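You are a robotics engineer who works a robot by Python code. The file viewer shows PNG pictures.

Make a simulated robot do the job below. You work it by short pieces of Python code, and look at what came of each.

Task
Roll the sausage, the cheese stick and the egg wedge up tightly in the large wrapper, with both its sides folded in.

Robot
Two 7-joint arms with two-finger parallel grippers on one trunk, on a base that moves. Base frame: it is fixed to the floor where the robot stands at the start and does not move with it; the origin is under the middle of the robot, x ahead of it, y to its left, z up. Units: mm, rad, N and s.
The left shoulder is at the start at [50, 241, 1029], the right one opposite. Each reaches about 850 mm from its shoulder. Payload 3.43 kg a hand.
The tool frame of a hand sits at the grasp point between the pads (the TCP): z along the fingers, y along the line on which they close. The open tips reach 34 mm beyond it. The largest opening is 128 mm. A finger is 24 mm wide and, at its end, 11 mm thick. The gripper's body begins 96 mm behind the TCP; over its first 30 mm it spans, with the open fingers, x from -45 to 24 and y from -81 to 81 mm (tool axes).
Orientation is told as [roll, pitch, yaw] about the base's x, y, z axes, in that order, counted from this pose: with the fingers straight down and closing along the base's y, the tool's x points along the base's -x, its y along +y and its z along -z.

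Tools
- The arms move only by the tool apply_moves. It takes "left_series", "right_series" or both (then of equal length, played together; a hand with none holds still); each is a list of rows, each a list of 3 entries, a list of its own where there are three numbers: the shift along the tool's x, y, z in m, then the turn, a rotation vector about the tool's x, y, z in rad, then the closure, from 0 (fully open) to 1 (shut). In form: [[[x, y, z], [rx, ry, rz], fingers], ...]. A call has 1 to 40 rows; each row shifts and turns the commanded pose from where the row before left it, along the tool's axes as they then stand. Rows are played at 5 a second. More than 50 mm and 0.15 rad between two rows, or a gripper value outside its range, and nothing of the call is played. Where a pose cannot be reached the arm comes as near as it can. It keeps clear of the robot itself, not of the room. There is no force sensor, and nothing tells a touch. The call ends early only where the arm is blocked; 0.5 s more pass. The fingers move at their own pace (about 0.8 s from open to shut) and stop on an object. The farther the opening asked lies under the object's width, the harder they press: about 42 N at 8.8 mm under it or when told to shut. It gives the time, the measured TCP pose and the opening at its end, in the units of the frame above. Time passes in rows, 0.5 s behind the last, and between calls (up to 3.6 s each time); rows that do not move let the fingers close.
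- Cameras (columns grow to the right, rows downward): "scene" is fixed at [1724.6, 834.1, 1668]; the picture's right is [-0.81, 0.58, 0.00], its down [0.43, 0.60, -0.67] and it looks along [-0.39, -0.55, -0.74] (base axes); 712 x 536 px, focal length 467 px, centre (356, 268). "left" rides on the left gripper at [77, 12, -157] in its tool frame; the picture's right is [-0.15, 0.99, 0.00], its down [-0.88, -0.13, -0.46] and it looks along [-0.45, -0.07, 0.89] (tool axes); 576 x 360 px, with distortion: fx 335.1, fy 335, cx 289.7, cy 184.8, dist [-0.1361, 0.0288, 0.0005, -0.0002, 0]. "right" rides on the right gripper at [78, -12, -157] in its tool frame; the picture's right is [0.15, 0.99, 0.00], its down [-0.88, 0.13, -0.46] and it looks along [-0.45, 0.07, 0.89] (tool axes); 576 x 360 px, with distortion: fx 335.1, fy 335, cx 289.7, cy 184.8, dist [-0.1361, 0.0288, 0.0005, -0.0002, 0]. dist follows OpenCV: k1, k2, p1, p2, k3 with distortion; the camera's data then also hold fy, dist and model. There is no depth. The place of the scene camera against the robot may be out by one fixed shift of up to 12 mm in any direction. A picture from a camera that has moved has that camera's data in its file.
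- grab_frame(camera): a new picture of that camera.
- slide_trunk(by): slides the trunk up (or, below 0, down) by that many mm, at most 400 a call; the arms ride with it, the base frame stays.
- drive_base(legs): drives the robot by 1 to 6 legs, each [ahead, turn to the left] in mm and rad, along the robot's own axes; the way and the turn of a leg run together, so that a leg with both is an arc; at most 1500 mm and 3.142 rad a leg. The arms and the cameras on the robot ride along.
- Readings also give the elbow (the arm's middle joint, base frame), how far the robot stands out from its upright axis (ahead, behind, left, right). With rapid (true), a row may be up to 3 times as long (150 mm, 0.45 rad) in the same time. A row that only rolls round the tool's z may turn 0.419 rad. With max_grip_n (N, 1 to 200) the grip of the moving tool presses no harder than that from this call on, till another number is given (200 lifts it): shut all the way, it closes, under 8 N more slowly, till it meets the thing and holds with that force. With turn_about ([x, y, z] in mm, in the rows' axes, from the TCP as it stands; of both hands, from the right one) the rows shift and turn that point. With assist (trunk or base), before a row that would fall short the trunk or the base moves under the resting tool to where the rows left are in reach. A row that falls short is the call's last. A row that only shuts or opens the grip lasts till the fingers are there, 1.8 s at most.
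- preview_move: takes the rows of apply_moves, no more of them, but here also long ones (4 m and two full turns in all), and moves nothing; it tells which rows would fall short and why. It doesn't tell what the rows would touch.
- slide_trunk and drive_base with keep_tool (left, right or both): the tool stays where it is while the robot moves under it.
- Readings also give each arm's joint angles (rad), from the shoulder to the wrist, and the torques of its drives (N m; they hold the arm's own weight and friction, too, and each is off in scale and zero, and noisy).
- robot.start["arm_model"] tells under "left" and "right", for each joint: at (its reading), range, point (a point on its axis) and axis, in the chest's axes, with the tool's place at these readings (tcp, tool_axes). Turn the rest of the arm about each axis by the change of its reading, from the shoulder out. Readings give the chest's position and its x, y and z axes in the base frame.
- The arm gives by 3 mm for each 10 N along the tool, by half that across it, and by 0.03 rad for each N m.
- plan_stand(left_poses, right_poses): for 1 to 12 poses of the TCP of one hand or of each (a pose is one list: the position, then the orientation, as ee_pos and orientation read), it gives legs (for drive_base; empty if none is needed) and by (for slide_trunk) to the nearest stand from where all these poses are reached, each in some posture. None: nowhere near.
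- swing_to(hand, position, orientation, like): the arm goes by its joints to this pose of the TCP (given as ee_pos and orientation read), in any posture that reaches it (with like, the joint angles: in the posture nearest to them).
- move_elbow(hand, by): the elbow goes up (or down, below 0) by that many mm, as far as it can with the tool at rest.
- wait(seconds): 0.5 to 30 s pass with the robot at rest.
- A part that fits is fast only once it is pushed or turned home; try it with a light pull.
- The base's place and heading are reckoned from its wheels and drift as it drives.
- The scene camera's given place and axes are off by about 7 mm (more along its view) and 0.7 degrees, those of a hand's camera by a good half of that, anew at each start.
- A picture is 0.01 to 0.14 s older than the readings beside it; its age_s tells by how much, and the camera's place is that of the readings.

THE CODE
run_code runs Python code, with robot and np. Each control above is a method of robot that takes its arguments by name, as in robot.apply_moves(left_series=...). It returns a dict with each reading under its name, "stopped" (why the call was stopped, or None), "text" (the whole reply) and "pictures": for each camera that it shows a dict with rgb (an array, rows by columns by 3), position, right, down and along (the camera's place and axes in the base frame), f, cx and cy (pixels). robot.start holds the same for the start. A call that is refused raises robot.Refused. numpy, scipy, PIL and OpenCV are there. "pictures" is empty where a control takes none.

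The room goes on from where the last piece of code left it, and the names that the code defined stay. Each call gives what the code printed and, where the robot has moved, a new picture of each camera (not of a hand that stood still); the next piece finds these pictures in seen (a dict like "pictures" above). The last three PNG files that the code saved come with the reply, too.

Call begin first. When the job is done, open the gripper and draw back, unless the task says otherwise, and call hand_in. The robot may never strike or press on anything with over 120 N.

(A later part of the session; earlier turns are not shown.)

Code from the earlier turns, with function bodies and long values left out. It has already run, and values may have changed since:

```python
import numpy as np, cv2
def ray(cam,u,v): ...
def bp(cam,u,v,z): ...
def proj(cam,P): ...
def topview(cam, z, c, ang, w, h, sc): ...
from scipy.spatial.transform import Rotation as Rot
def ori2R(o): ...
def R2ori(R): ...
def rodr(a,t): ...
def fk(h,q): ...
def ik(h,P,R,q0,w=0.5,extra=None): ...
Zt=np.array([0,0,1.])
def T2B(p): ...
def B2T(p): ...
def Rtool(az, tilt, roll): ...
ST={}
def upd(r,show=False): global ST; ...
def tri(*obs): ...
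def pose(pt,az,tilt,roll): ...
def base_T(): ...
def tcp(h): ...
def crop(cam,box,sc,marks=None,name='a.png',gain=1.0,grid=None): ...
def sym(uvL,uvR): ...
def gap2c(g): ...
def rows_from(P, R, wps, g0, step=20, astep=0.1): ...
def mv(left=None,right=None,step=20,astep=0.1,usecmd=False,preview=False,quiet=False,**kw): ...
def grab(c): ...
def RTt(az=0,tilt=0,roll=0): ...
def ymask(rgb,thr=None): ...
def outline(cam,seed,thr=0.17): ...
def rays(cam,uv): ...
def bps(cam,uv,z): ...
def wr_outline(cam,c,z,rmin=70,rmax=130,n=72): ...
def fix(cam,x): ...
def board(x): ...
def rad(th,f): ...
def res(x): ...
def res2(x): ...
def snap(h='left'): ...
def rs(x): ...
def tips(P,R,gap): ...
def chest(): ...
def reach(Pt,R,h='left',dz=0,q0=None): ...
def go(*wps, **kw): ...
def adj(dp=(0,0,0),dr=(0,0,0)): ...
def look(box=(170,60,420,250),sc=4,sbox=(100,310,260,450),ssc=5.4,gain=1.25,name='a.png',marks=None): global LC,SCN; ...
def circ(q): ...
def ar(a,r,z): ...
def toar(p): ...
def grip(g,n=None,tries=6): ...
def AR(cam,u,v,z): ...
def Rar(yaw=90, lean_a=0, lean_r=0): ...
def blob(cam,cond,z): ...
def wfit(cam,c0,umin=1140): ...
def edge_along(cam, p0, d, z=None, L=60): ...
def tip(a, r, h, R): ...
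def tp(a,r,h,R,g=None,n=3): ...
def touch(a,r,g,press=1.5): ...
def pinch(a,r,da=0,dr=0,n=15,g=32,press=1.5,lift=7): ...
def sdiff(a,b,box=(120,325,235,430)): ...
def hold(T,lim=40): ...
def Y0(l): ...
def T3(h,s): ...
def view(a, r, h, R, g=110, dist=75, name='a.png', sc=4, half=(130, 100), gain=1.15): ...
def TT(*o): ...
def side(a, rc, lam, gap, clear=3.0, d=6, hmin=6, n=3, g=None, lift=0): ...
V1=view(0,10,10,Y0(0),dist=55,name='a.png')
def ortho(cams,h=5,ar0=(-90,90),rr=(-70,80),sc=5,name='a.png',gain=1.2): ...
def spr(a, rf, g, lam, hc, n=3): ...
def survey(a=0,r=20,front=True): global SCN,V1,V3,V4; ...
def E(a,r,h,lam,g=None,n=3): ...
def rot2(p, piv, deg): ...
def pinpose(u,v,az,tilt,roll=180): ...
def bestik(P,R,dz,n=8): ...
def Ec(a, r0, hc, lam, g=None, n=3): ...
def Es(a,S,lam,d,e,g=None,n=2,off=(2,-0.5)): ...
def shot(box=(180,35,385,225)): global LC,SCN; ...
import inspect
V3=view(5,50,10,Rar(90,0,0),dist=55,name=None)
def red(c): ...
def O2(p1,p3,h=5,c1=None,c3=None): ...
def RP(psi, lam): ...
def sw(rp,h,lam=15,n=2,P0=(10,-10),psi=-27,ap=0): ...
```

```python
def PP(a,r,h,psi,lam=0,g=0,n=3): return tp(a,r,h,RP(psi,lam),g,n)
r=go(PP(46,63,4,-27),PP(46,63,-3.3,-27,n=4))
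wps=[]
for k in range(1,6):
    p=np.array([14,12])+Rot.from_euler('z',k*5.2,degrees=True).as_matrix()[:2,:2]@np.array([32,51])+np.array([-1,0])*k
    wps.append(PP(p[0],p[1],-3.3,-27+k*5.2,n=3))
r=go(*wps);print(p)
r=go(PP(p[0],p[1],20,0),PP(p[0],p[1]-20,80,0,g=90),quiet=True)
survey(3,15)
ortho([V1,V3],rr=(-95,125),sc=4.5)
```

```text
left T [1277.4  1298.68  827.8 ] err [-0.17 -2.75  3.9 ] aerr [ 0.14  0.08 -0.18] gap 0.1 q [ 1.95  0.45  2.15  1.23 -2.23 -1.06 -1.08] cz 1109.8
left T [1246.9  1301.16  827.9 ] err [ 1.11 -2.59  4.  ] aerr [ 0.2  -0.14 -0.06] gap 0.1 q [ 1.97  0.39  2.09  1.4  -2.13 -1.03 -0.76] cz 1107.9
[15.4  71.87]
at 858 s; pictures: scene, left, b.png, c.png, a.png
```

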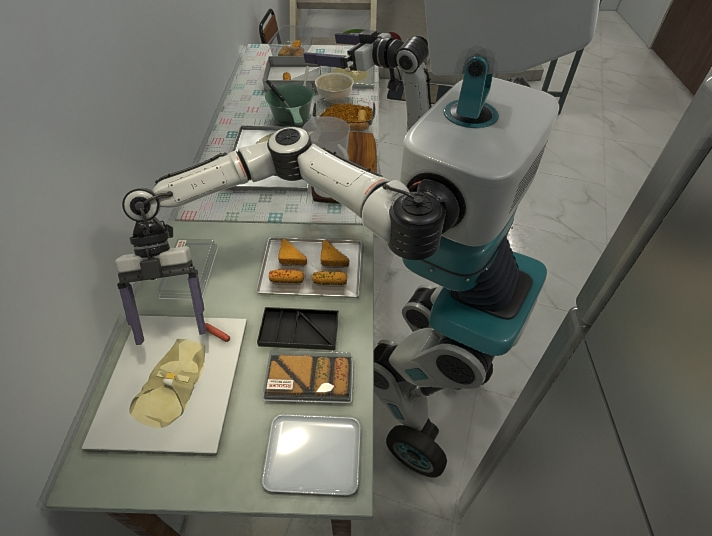

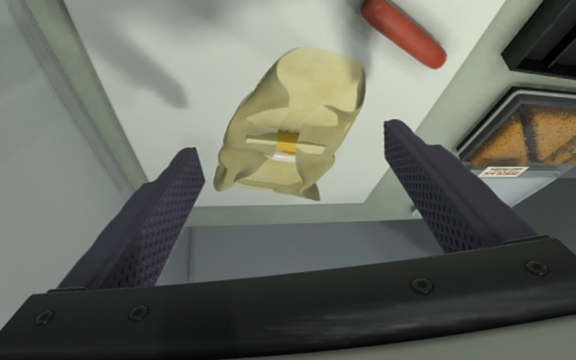

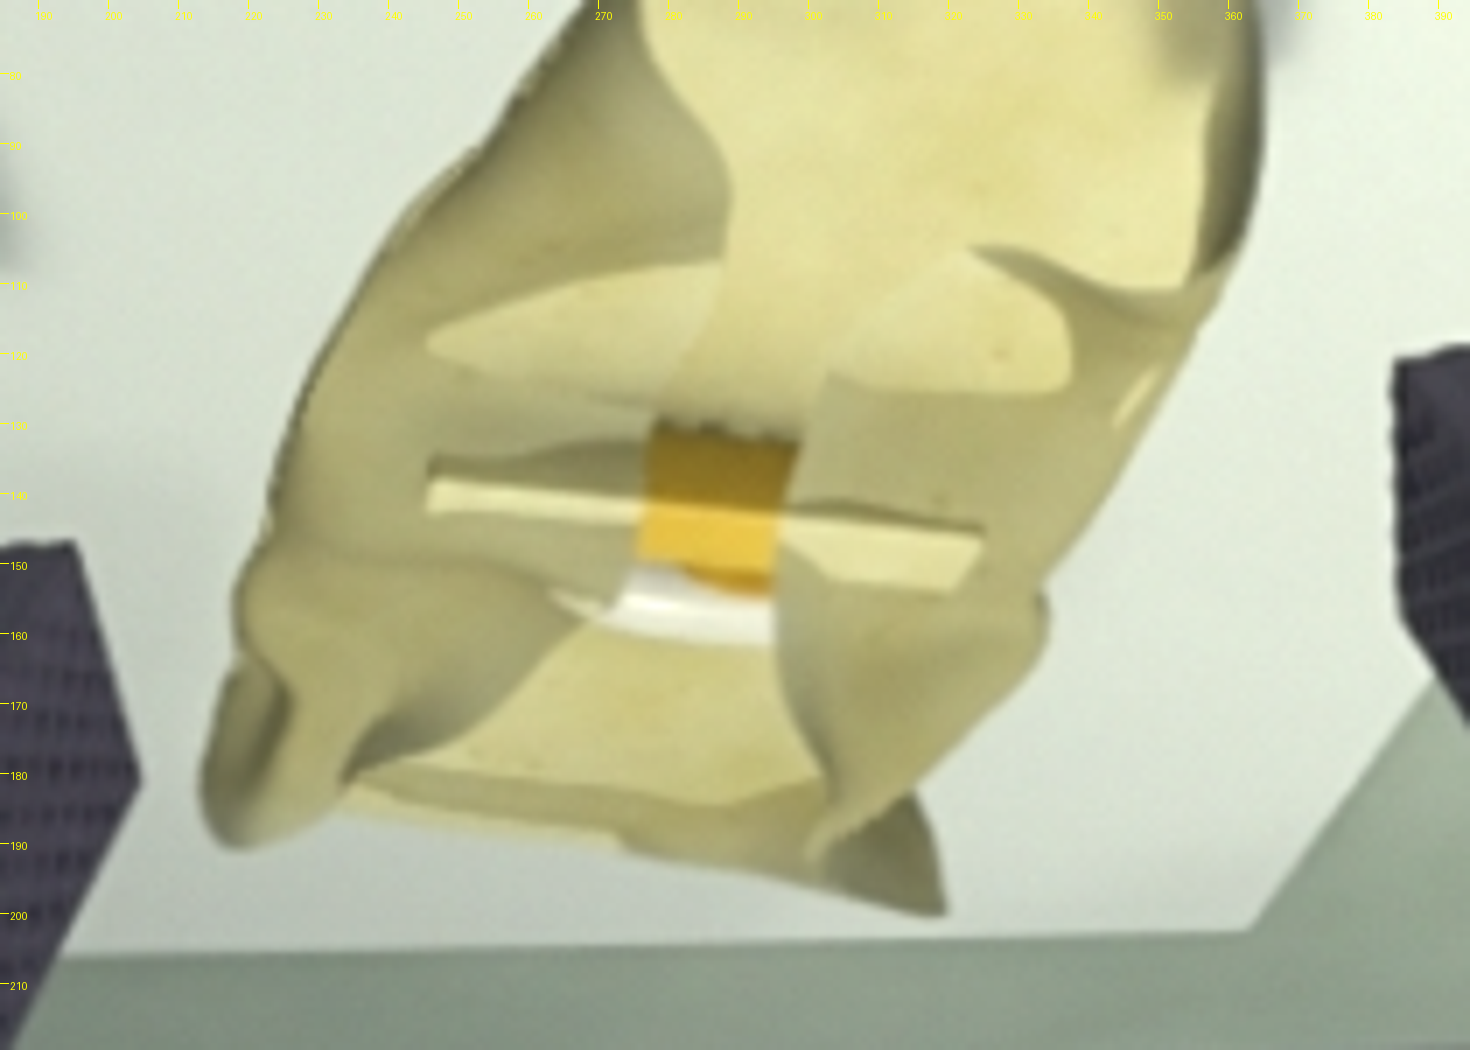

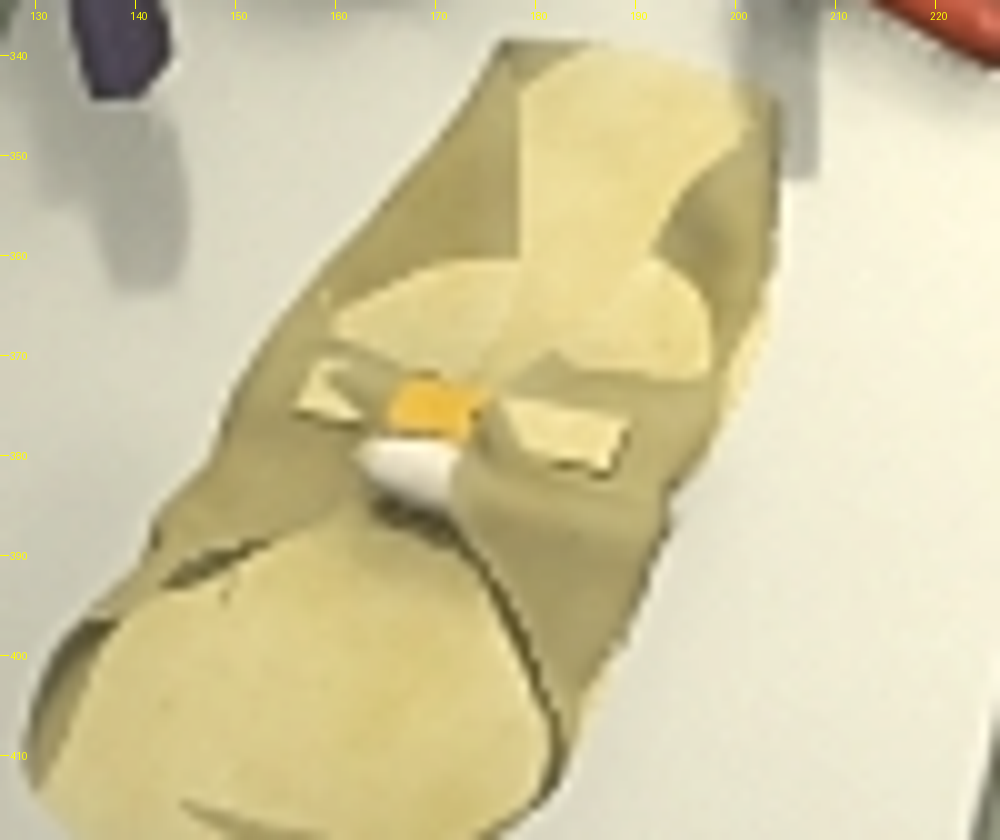

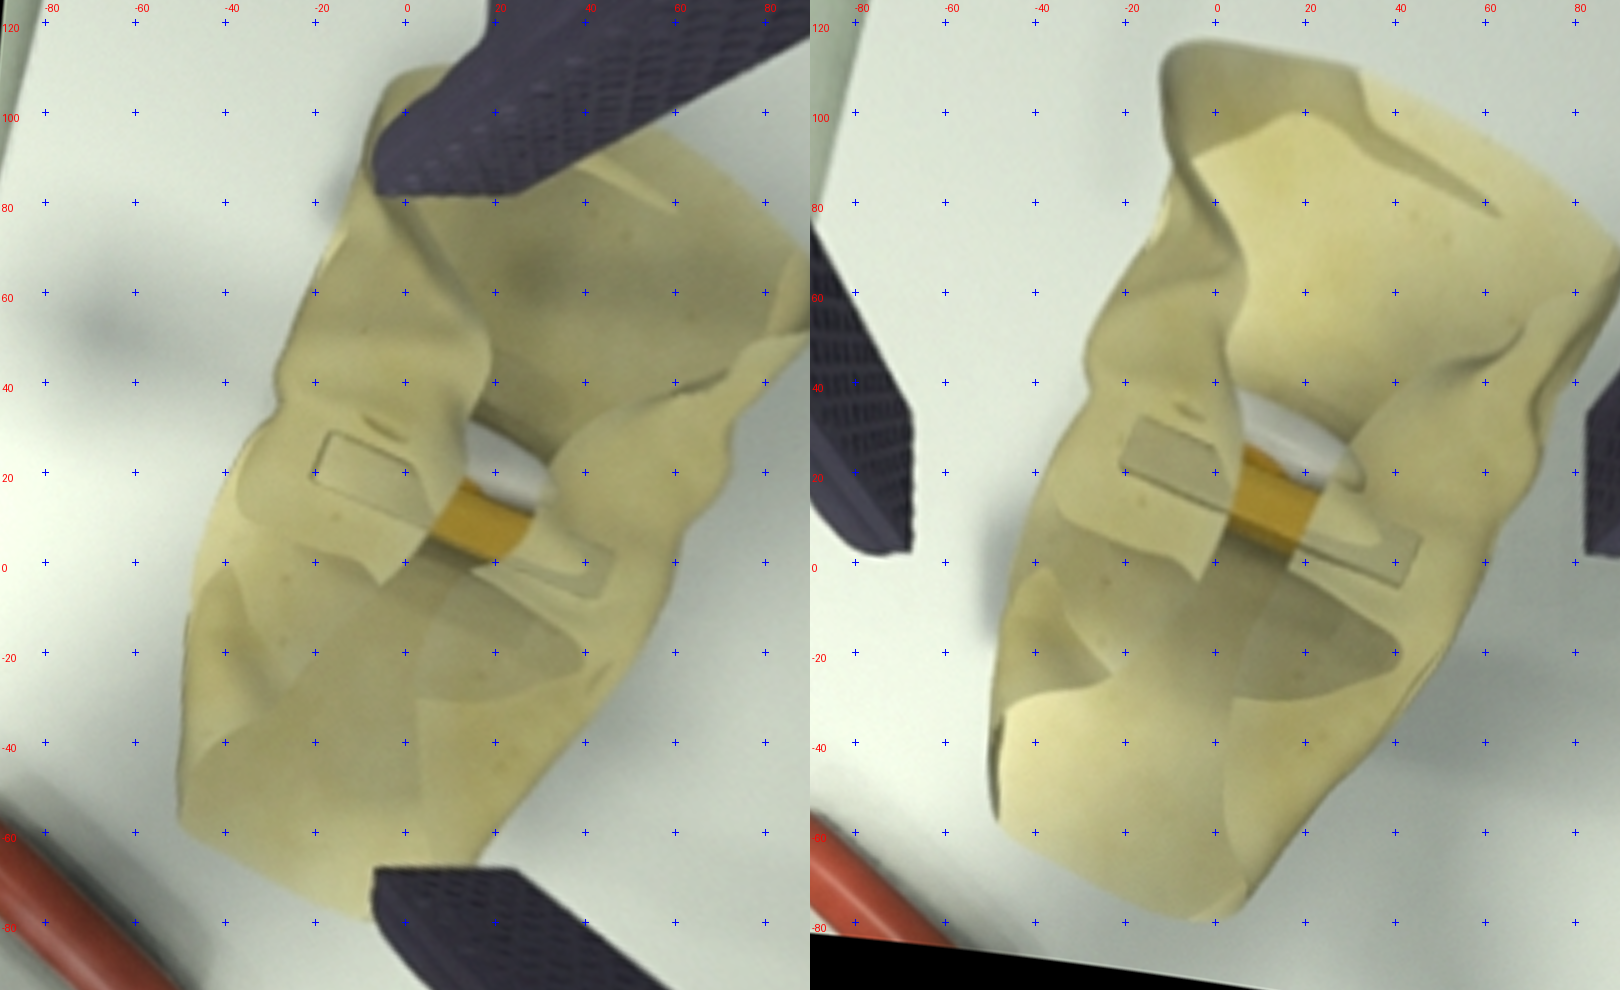

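```python
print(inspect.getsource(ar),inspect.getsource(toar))
S_T=ar(-82,-87,801)
WC=ar(12,13,0)[:2].copy();AZ=-12.0
print(WC,toar(S_T))
r=go(tp(0,10,100,Rar(90,0,0),110,3),quiet=True,astep=0.14)
V3=view(0,10,10,Rar(90,0,0),dist=75,name=None)
V6=view(0,20,10,Rar(90,0,-40),dist=70,name=None)
crop(V6,(180,60,400,260),5,name='b.png',gain=1.2,grid=10)
V7=view(0,20,10,Rar(90,0,-58),dist=90,name=None)
crop(V7,(200,70,380,230),6,name='c.png',gain=1.2,grid=10)
ortho([V3],rr=(-105,105),sc=5)
```

```text
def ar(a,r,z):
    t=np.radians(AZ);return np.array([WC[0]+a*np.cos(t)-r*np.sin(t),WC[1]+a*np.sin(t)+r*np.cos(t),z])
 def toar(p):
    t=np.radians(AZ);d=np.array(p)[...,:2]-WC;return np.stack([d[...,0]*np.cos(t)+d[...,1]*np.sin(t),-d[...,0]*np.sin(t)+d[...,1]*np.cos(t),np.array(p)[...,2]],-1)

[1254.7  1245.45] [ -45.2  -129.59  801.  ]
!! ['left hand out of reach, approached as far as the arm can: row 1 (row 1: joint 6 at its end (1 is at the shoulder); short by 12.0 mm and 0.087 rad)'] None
at 863 s; pictures: scene, left, b.png, c.png, a.png
```

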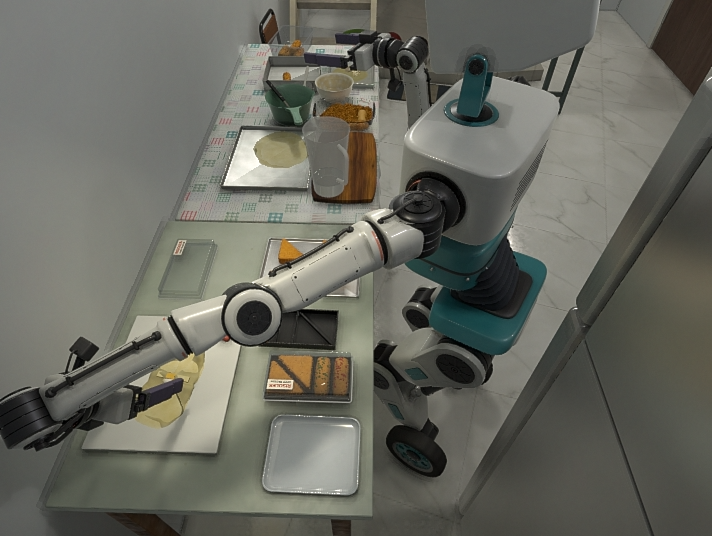

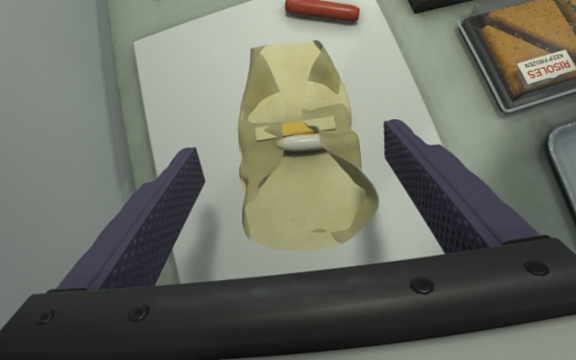

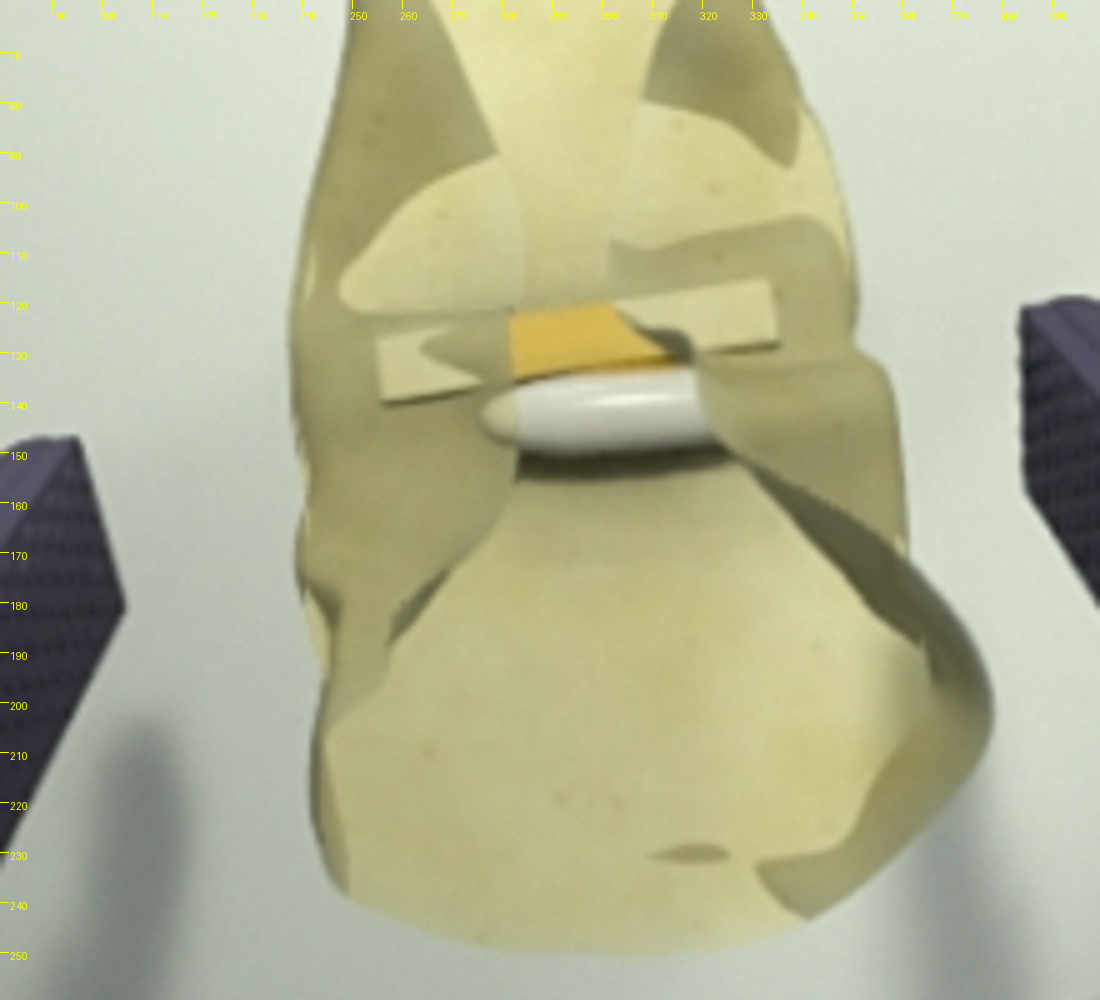

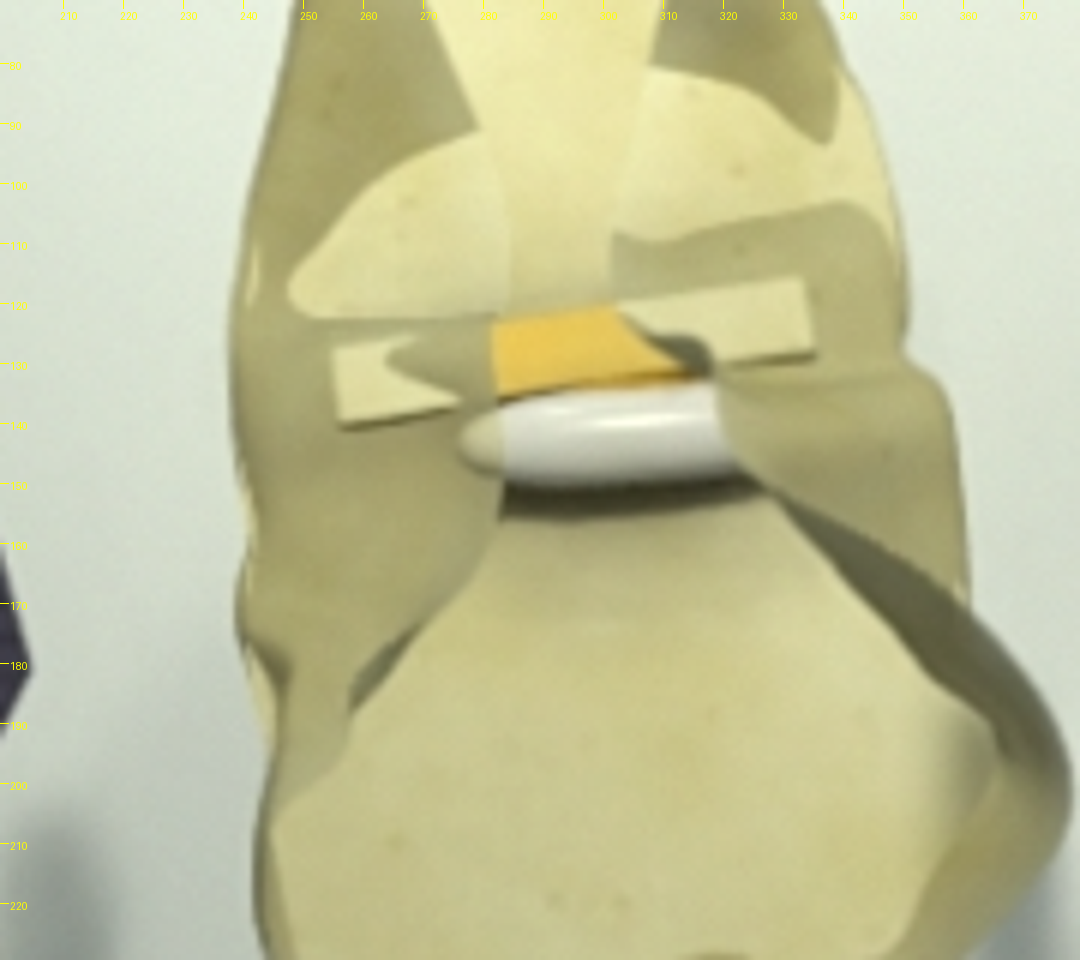

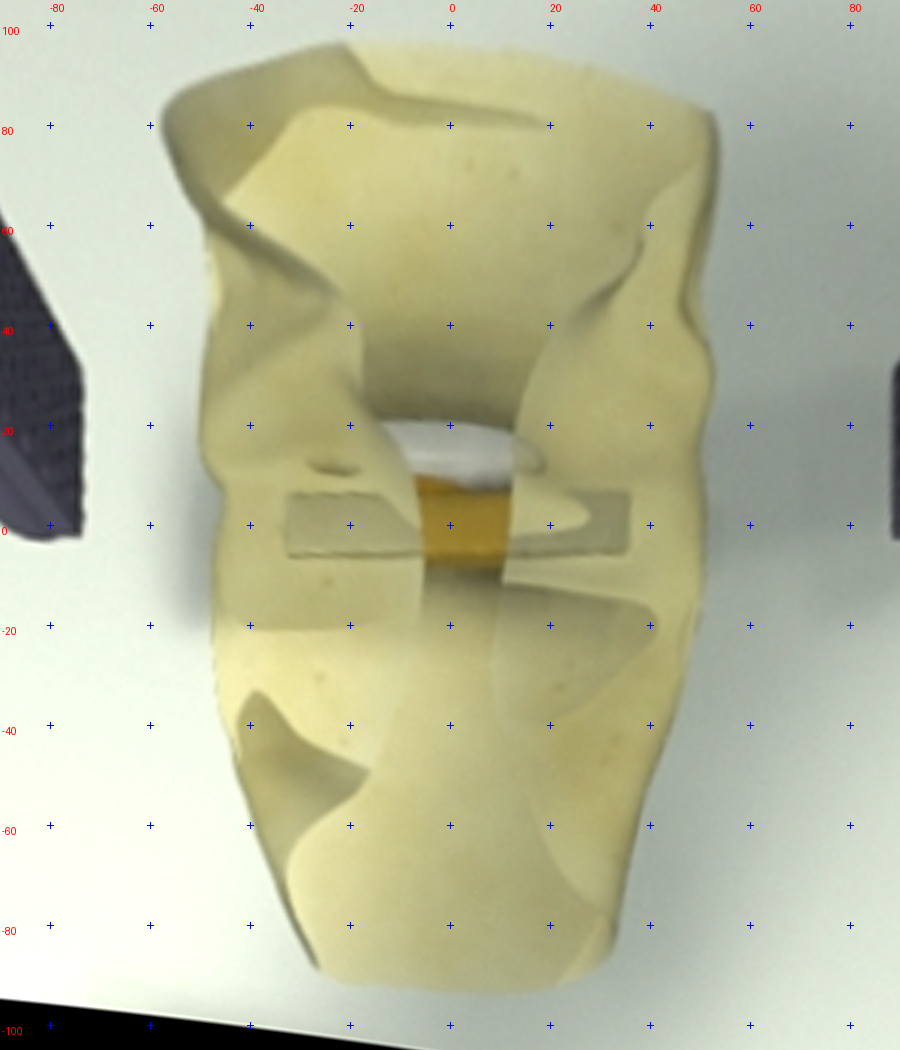

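```python
r=go(E(0,10,100,0,60,4),quiet=True)
r=go(E(-34,-24,30,0,60,3),E(-34,-24,2.5,0,60,4))
print(toar(tcp('left')[0]))
look(box=(220,60,460,260),sc=3.6,sbox=(110,320,250,440),ssc=6.3,name='b.png')
r=go(E(-34,-16,2.5,0,60,3),E(-34,-7,2.5,0,60,4))
print(toar(tcp('left')[0]))
look(box=(220,60,460,260),sc=3.6,sbox=(110,320,250,440),ssc=6.3)
```

```text
left T [1215.37 1230.04  831.2 ] err [-1.08  0.99  1.5 ] aerr [-0.13  0.2   0.04] gap 60.1 q [ 2.    0.16  2.1   1.65 -2.02 -0.99  0.39] cz 1109.4
[ 654.93 -883.19  831.2 ]
left T [1219.8  1246.71  831.4 ] err [-0.19  1.03  1.7 ] aerr [-0.06  0.25  0.09] gap 60.1 q [ 1.98  0.2   2.09  1.61 -2.03 -1.01  0.37] cz 1109.4
[ 666.03 -869.99  831.4 ]
at 868 s; pictures: scene, left, b.png, a.png
```

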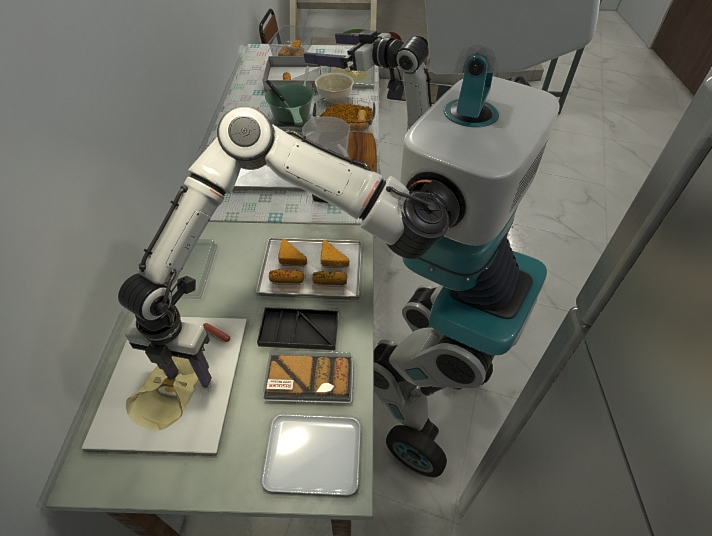

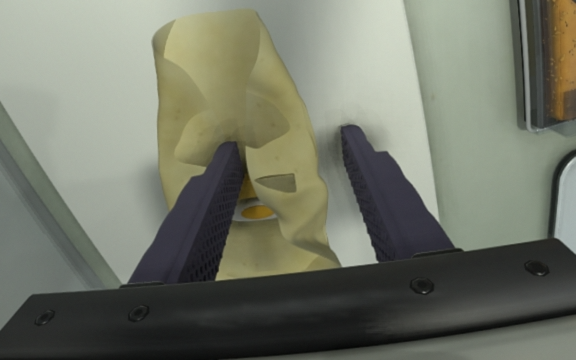

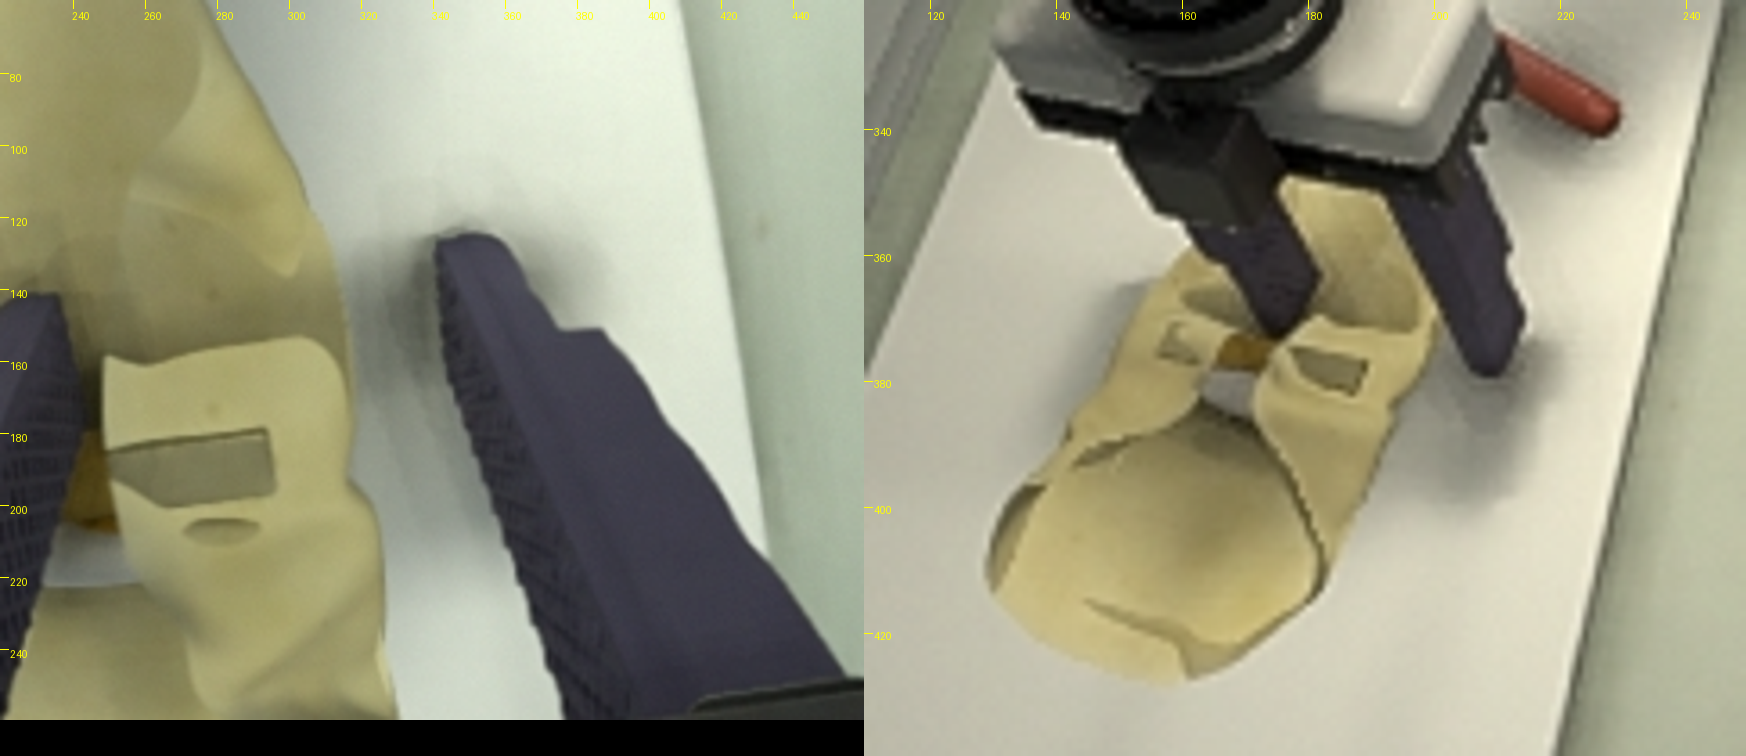

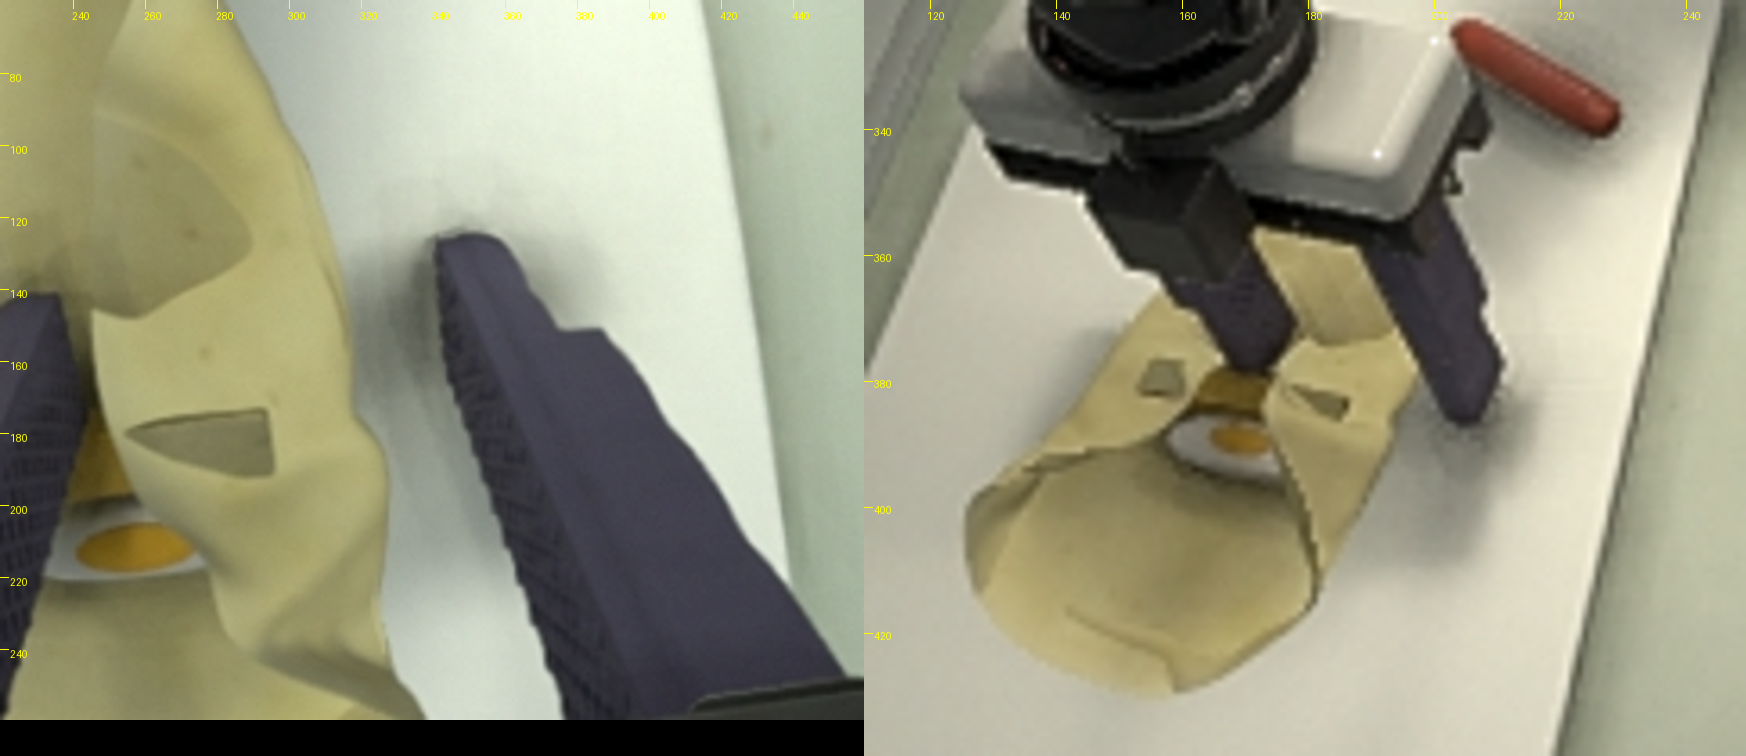

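```python
r=go(E(-34,2,2.5,0,60,4))
r=go(E(-34,-4,3,0,60,2),E(-34,-6,40,0,60,3),quiet=True)
V3=view(0,10,10,Rar(90,0,0),dist=75,name=None)
V6=view(0,30,10,Rar(90,0,-32),dist=65,name=None)
crop(V6,(180,60,400,260),5,name='b.png',gain=1.2,grid=10)
ortho([V3],rr=(-100,110),sc=5,h=8)
```

```text
left T [1220.96 1254.61  831.7 ] err [-0.9   0.13  2.  ] aerr [-0.06  0.25  0.09] gap 60.1 q [ 1.98  0.22  2.08  1.59 -2.03 -1.02  0.36] cz 1109.4
at 873 s; pictures: scene, left, b.png, a.png
```

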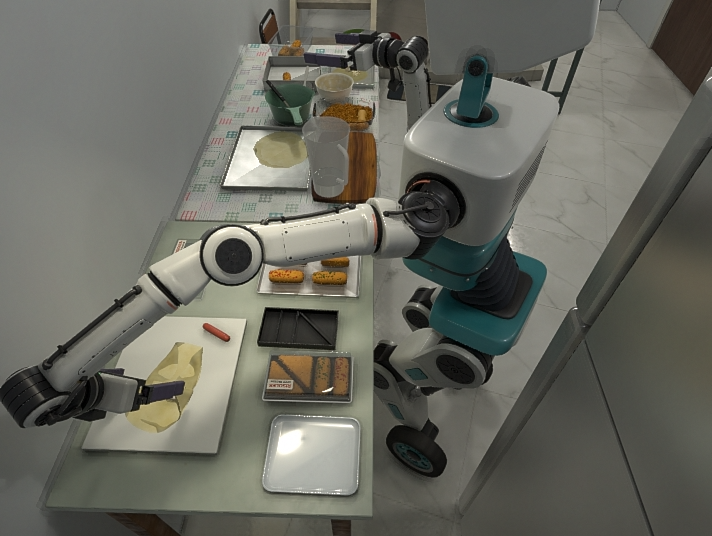

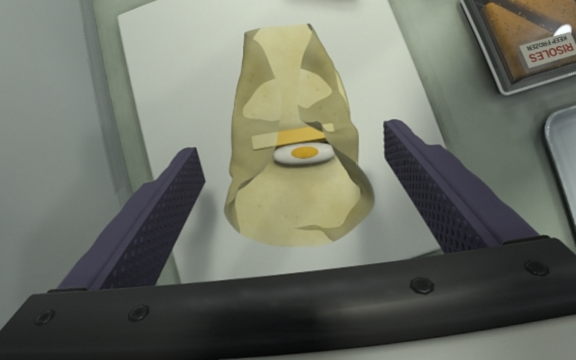

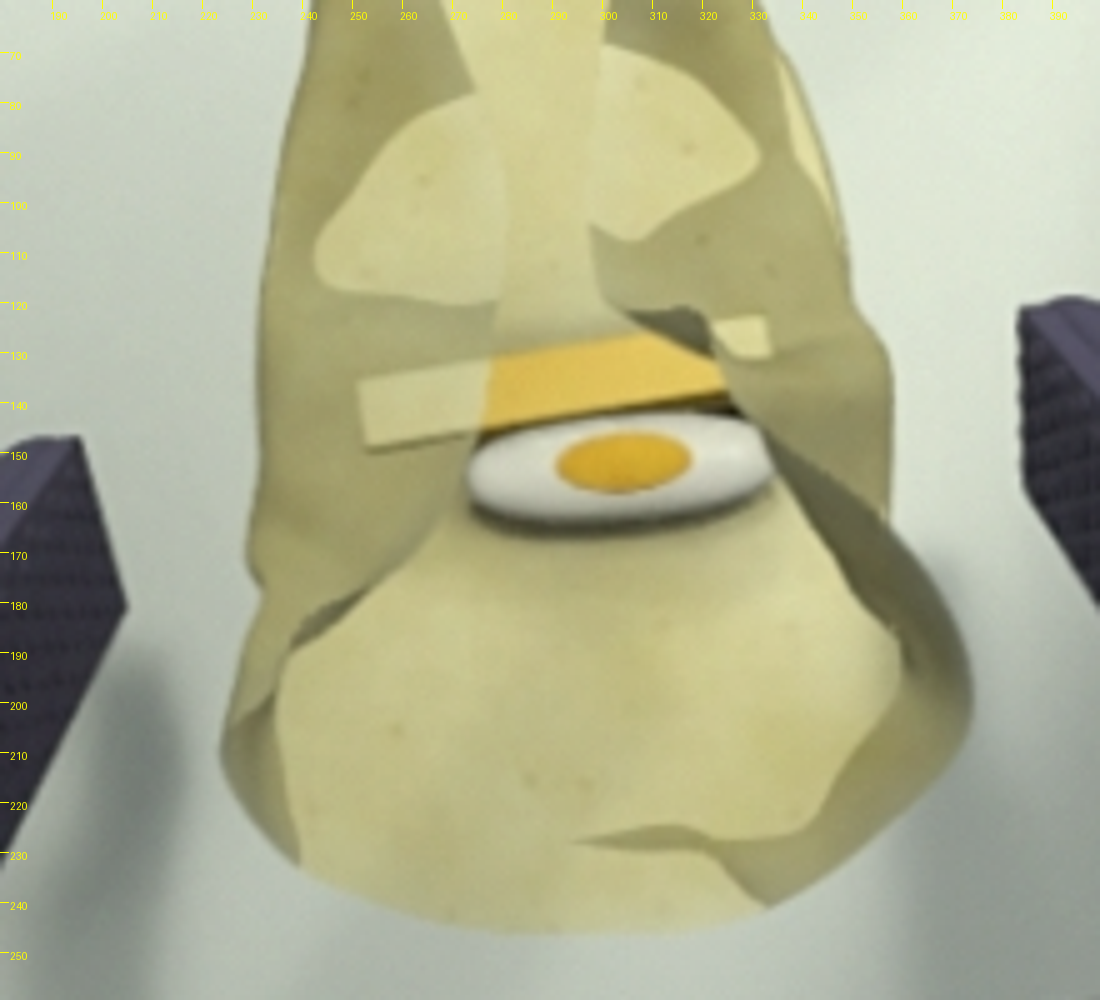

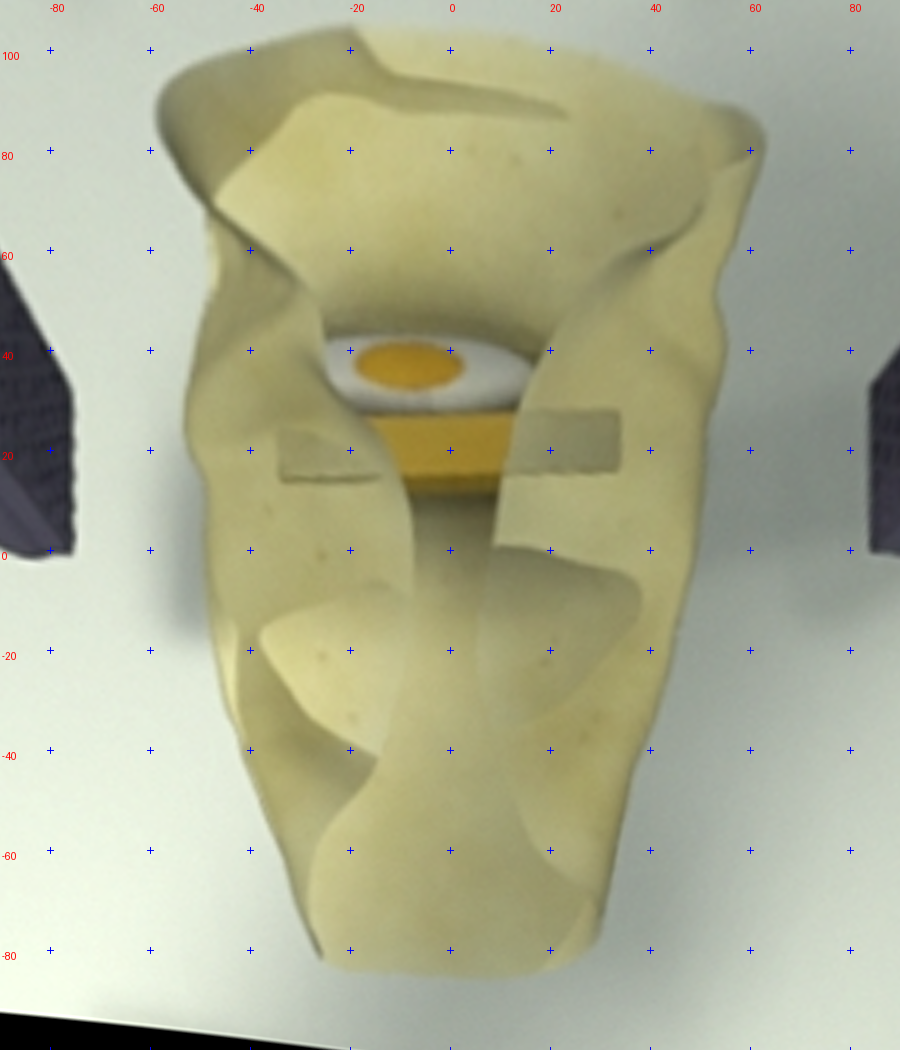

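```python
for c in (V3,V6): print(toar(B2T(c['position']))-[0,0,793.2])
ortho([V3,V6],rr=(-10,110),ar0=(-75,75),sc=6.3,h=14)
r=go(E(0,10,100,0,60,4),quiet=True)
```

```text
[ -8.64 -88.74 274.24]
[ -8.73  82.26 274.47]
at 874 s; pictures: scene, left, a.png
```

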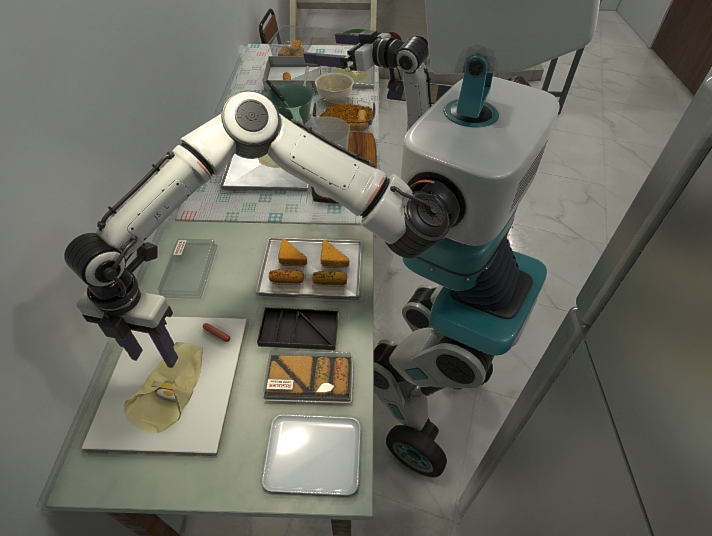

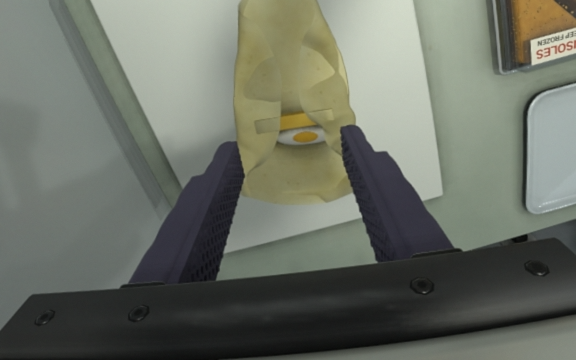

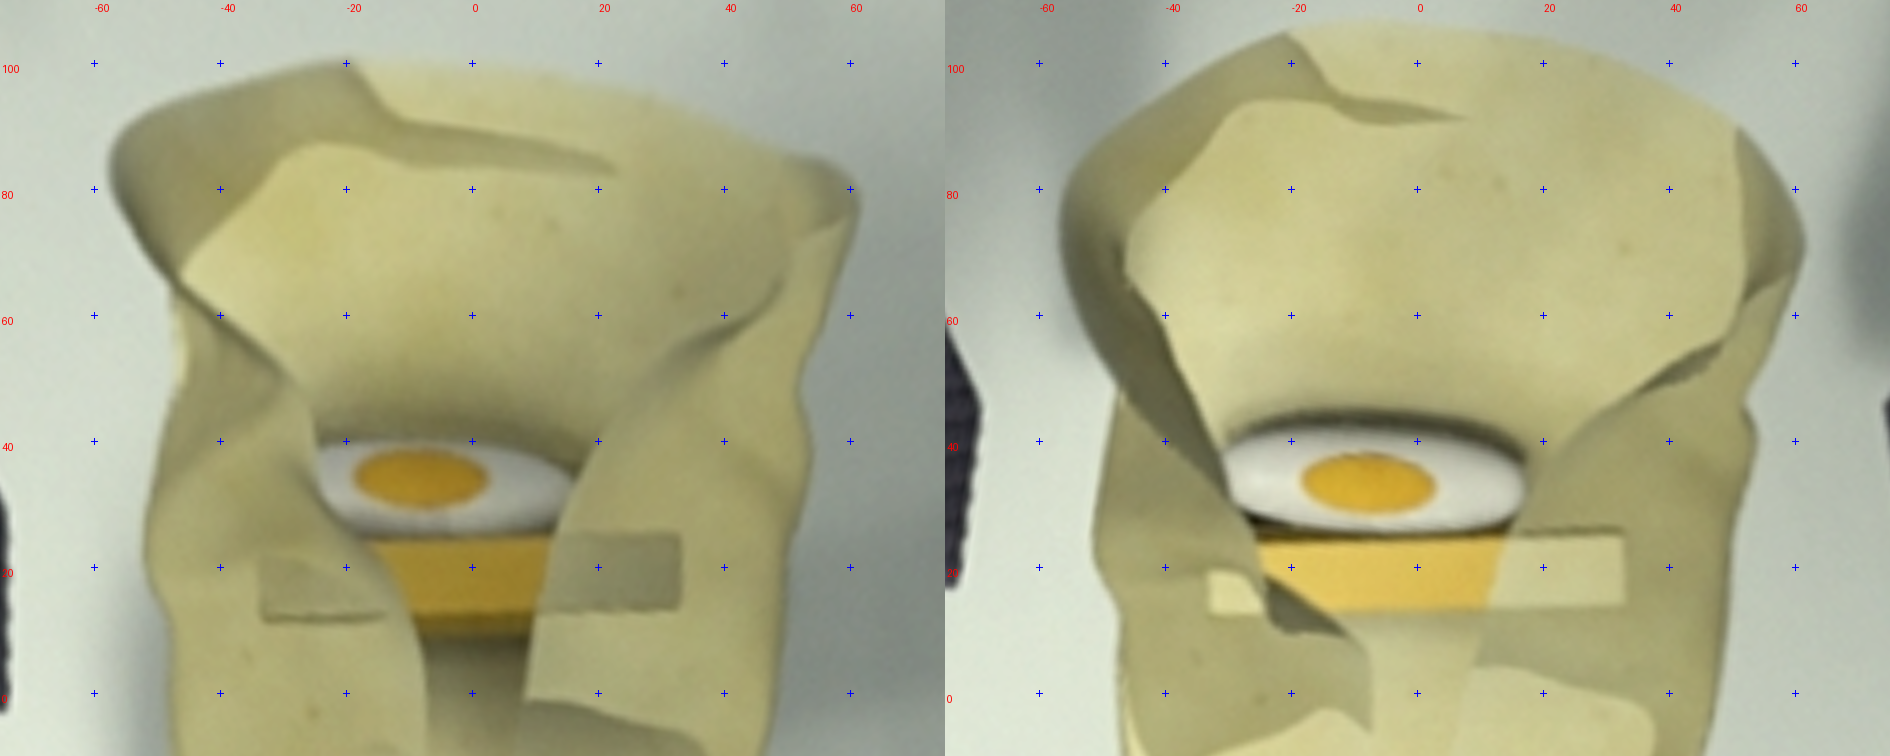

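```python
r=go(tp(-45,-110,90,RP(-18,0),60,4),quiet=True,astep=0.14)
c=view(-45,-130,8,RP(-18,0),g=60,dist=45,name='a.png')
p,q=red(c);P=AR(c,*p,801);Q=AR(c,*q,801);print(P,Q,np.linalg.norm(P-Q),(P+Q)/2,np.degrees(np.arctan((P-Q)[1]/(P-Q)[0])))
```

```text
[ -76.15 -110.57  801.  ] [  -7.96 -133.47  801.  ] 71.9356024712765 [ -42.05 -122.02  801.  ] -18.559875089115454
at 878 s; pictures: scene, left, a.png
```

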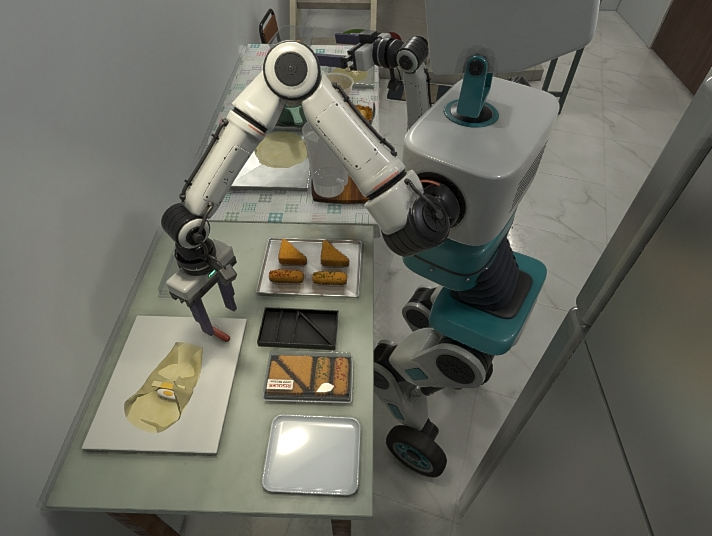

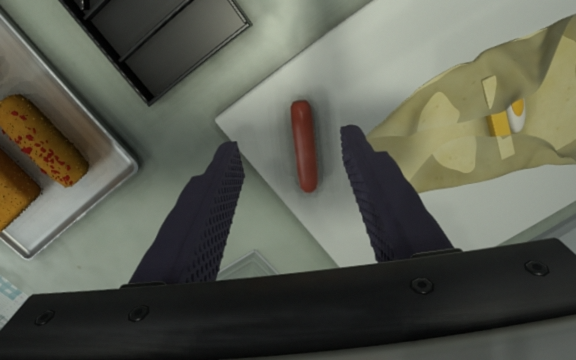

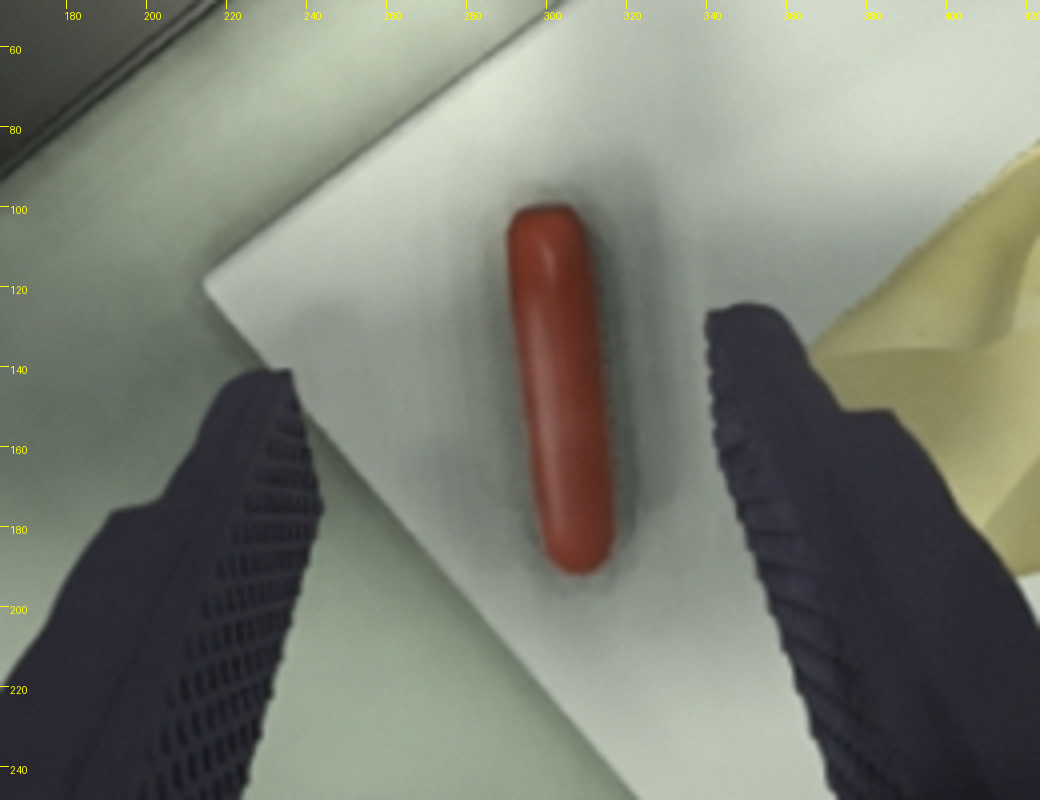

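```python
def at():
    p,R=tcp('left');t=toar(B2T(p+34*R[:,2]));t[2]-=793.2;return np.round(t,1)
OFF=np.zeros(3)
def goc(a,r,h,R,g=None,n=3,it=2,**kw):
    # go to a fingertip pose in free air and trim off the arm's error
    global OFF
    for i in range(it):
        c=np.array([a,r,h])-OFF
        go(tp(*c,R,g,n if i==0 else 2),quiet=True,**kw);OFF=at()-c
        if np.abs(at()-[a,r,h]).max()<0.7: break
    print('at',at(),'off',np.round(OFF,1),'gap',ST['left_finger_gap'])
RS=RP(-18.6,0)
goc(-42,-122,14,RS,32,n=4)
goc(-42,-122,3.8,RS,32)
grip(5,6)
r=go(tp(-42,-122,40,RS,5,4))
look(box=(200,60,400,260),sc=3.6,sbox=(150,280,290,400),ssc=6.3)
```

```text
at [ -41.3 -119.7   14.5] off [-1.5  2.9  2.3] gap 31.7
at [ -41.6 -122.2    3.7] off [-0.8  0.7  0.9] gap 31.7
gap 14.7
left T [1187.24 1135.27  867.7 ] err [-1.02  0.41  0.5 ] aerr [ 0.08  0.02 -0.05] gap 14.7 q [ 2.19 -0.08  2.24  1.84 -2.14 -0.92 -1.31] cz 1110.0
at 886 s; pictures: scene, left, a.png
```

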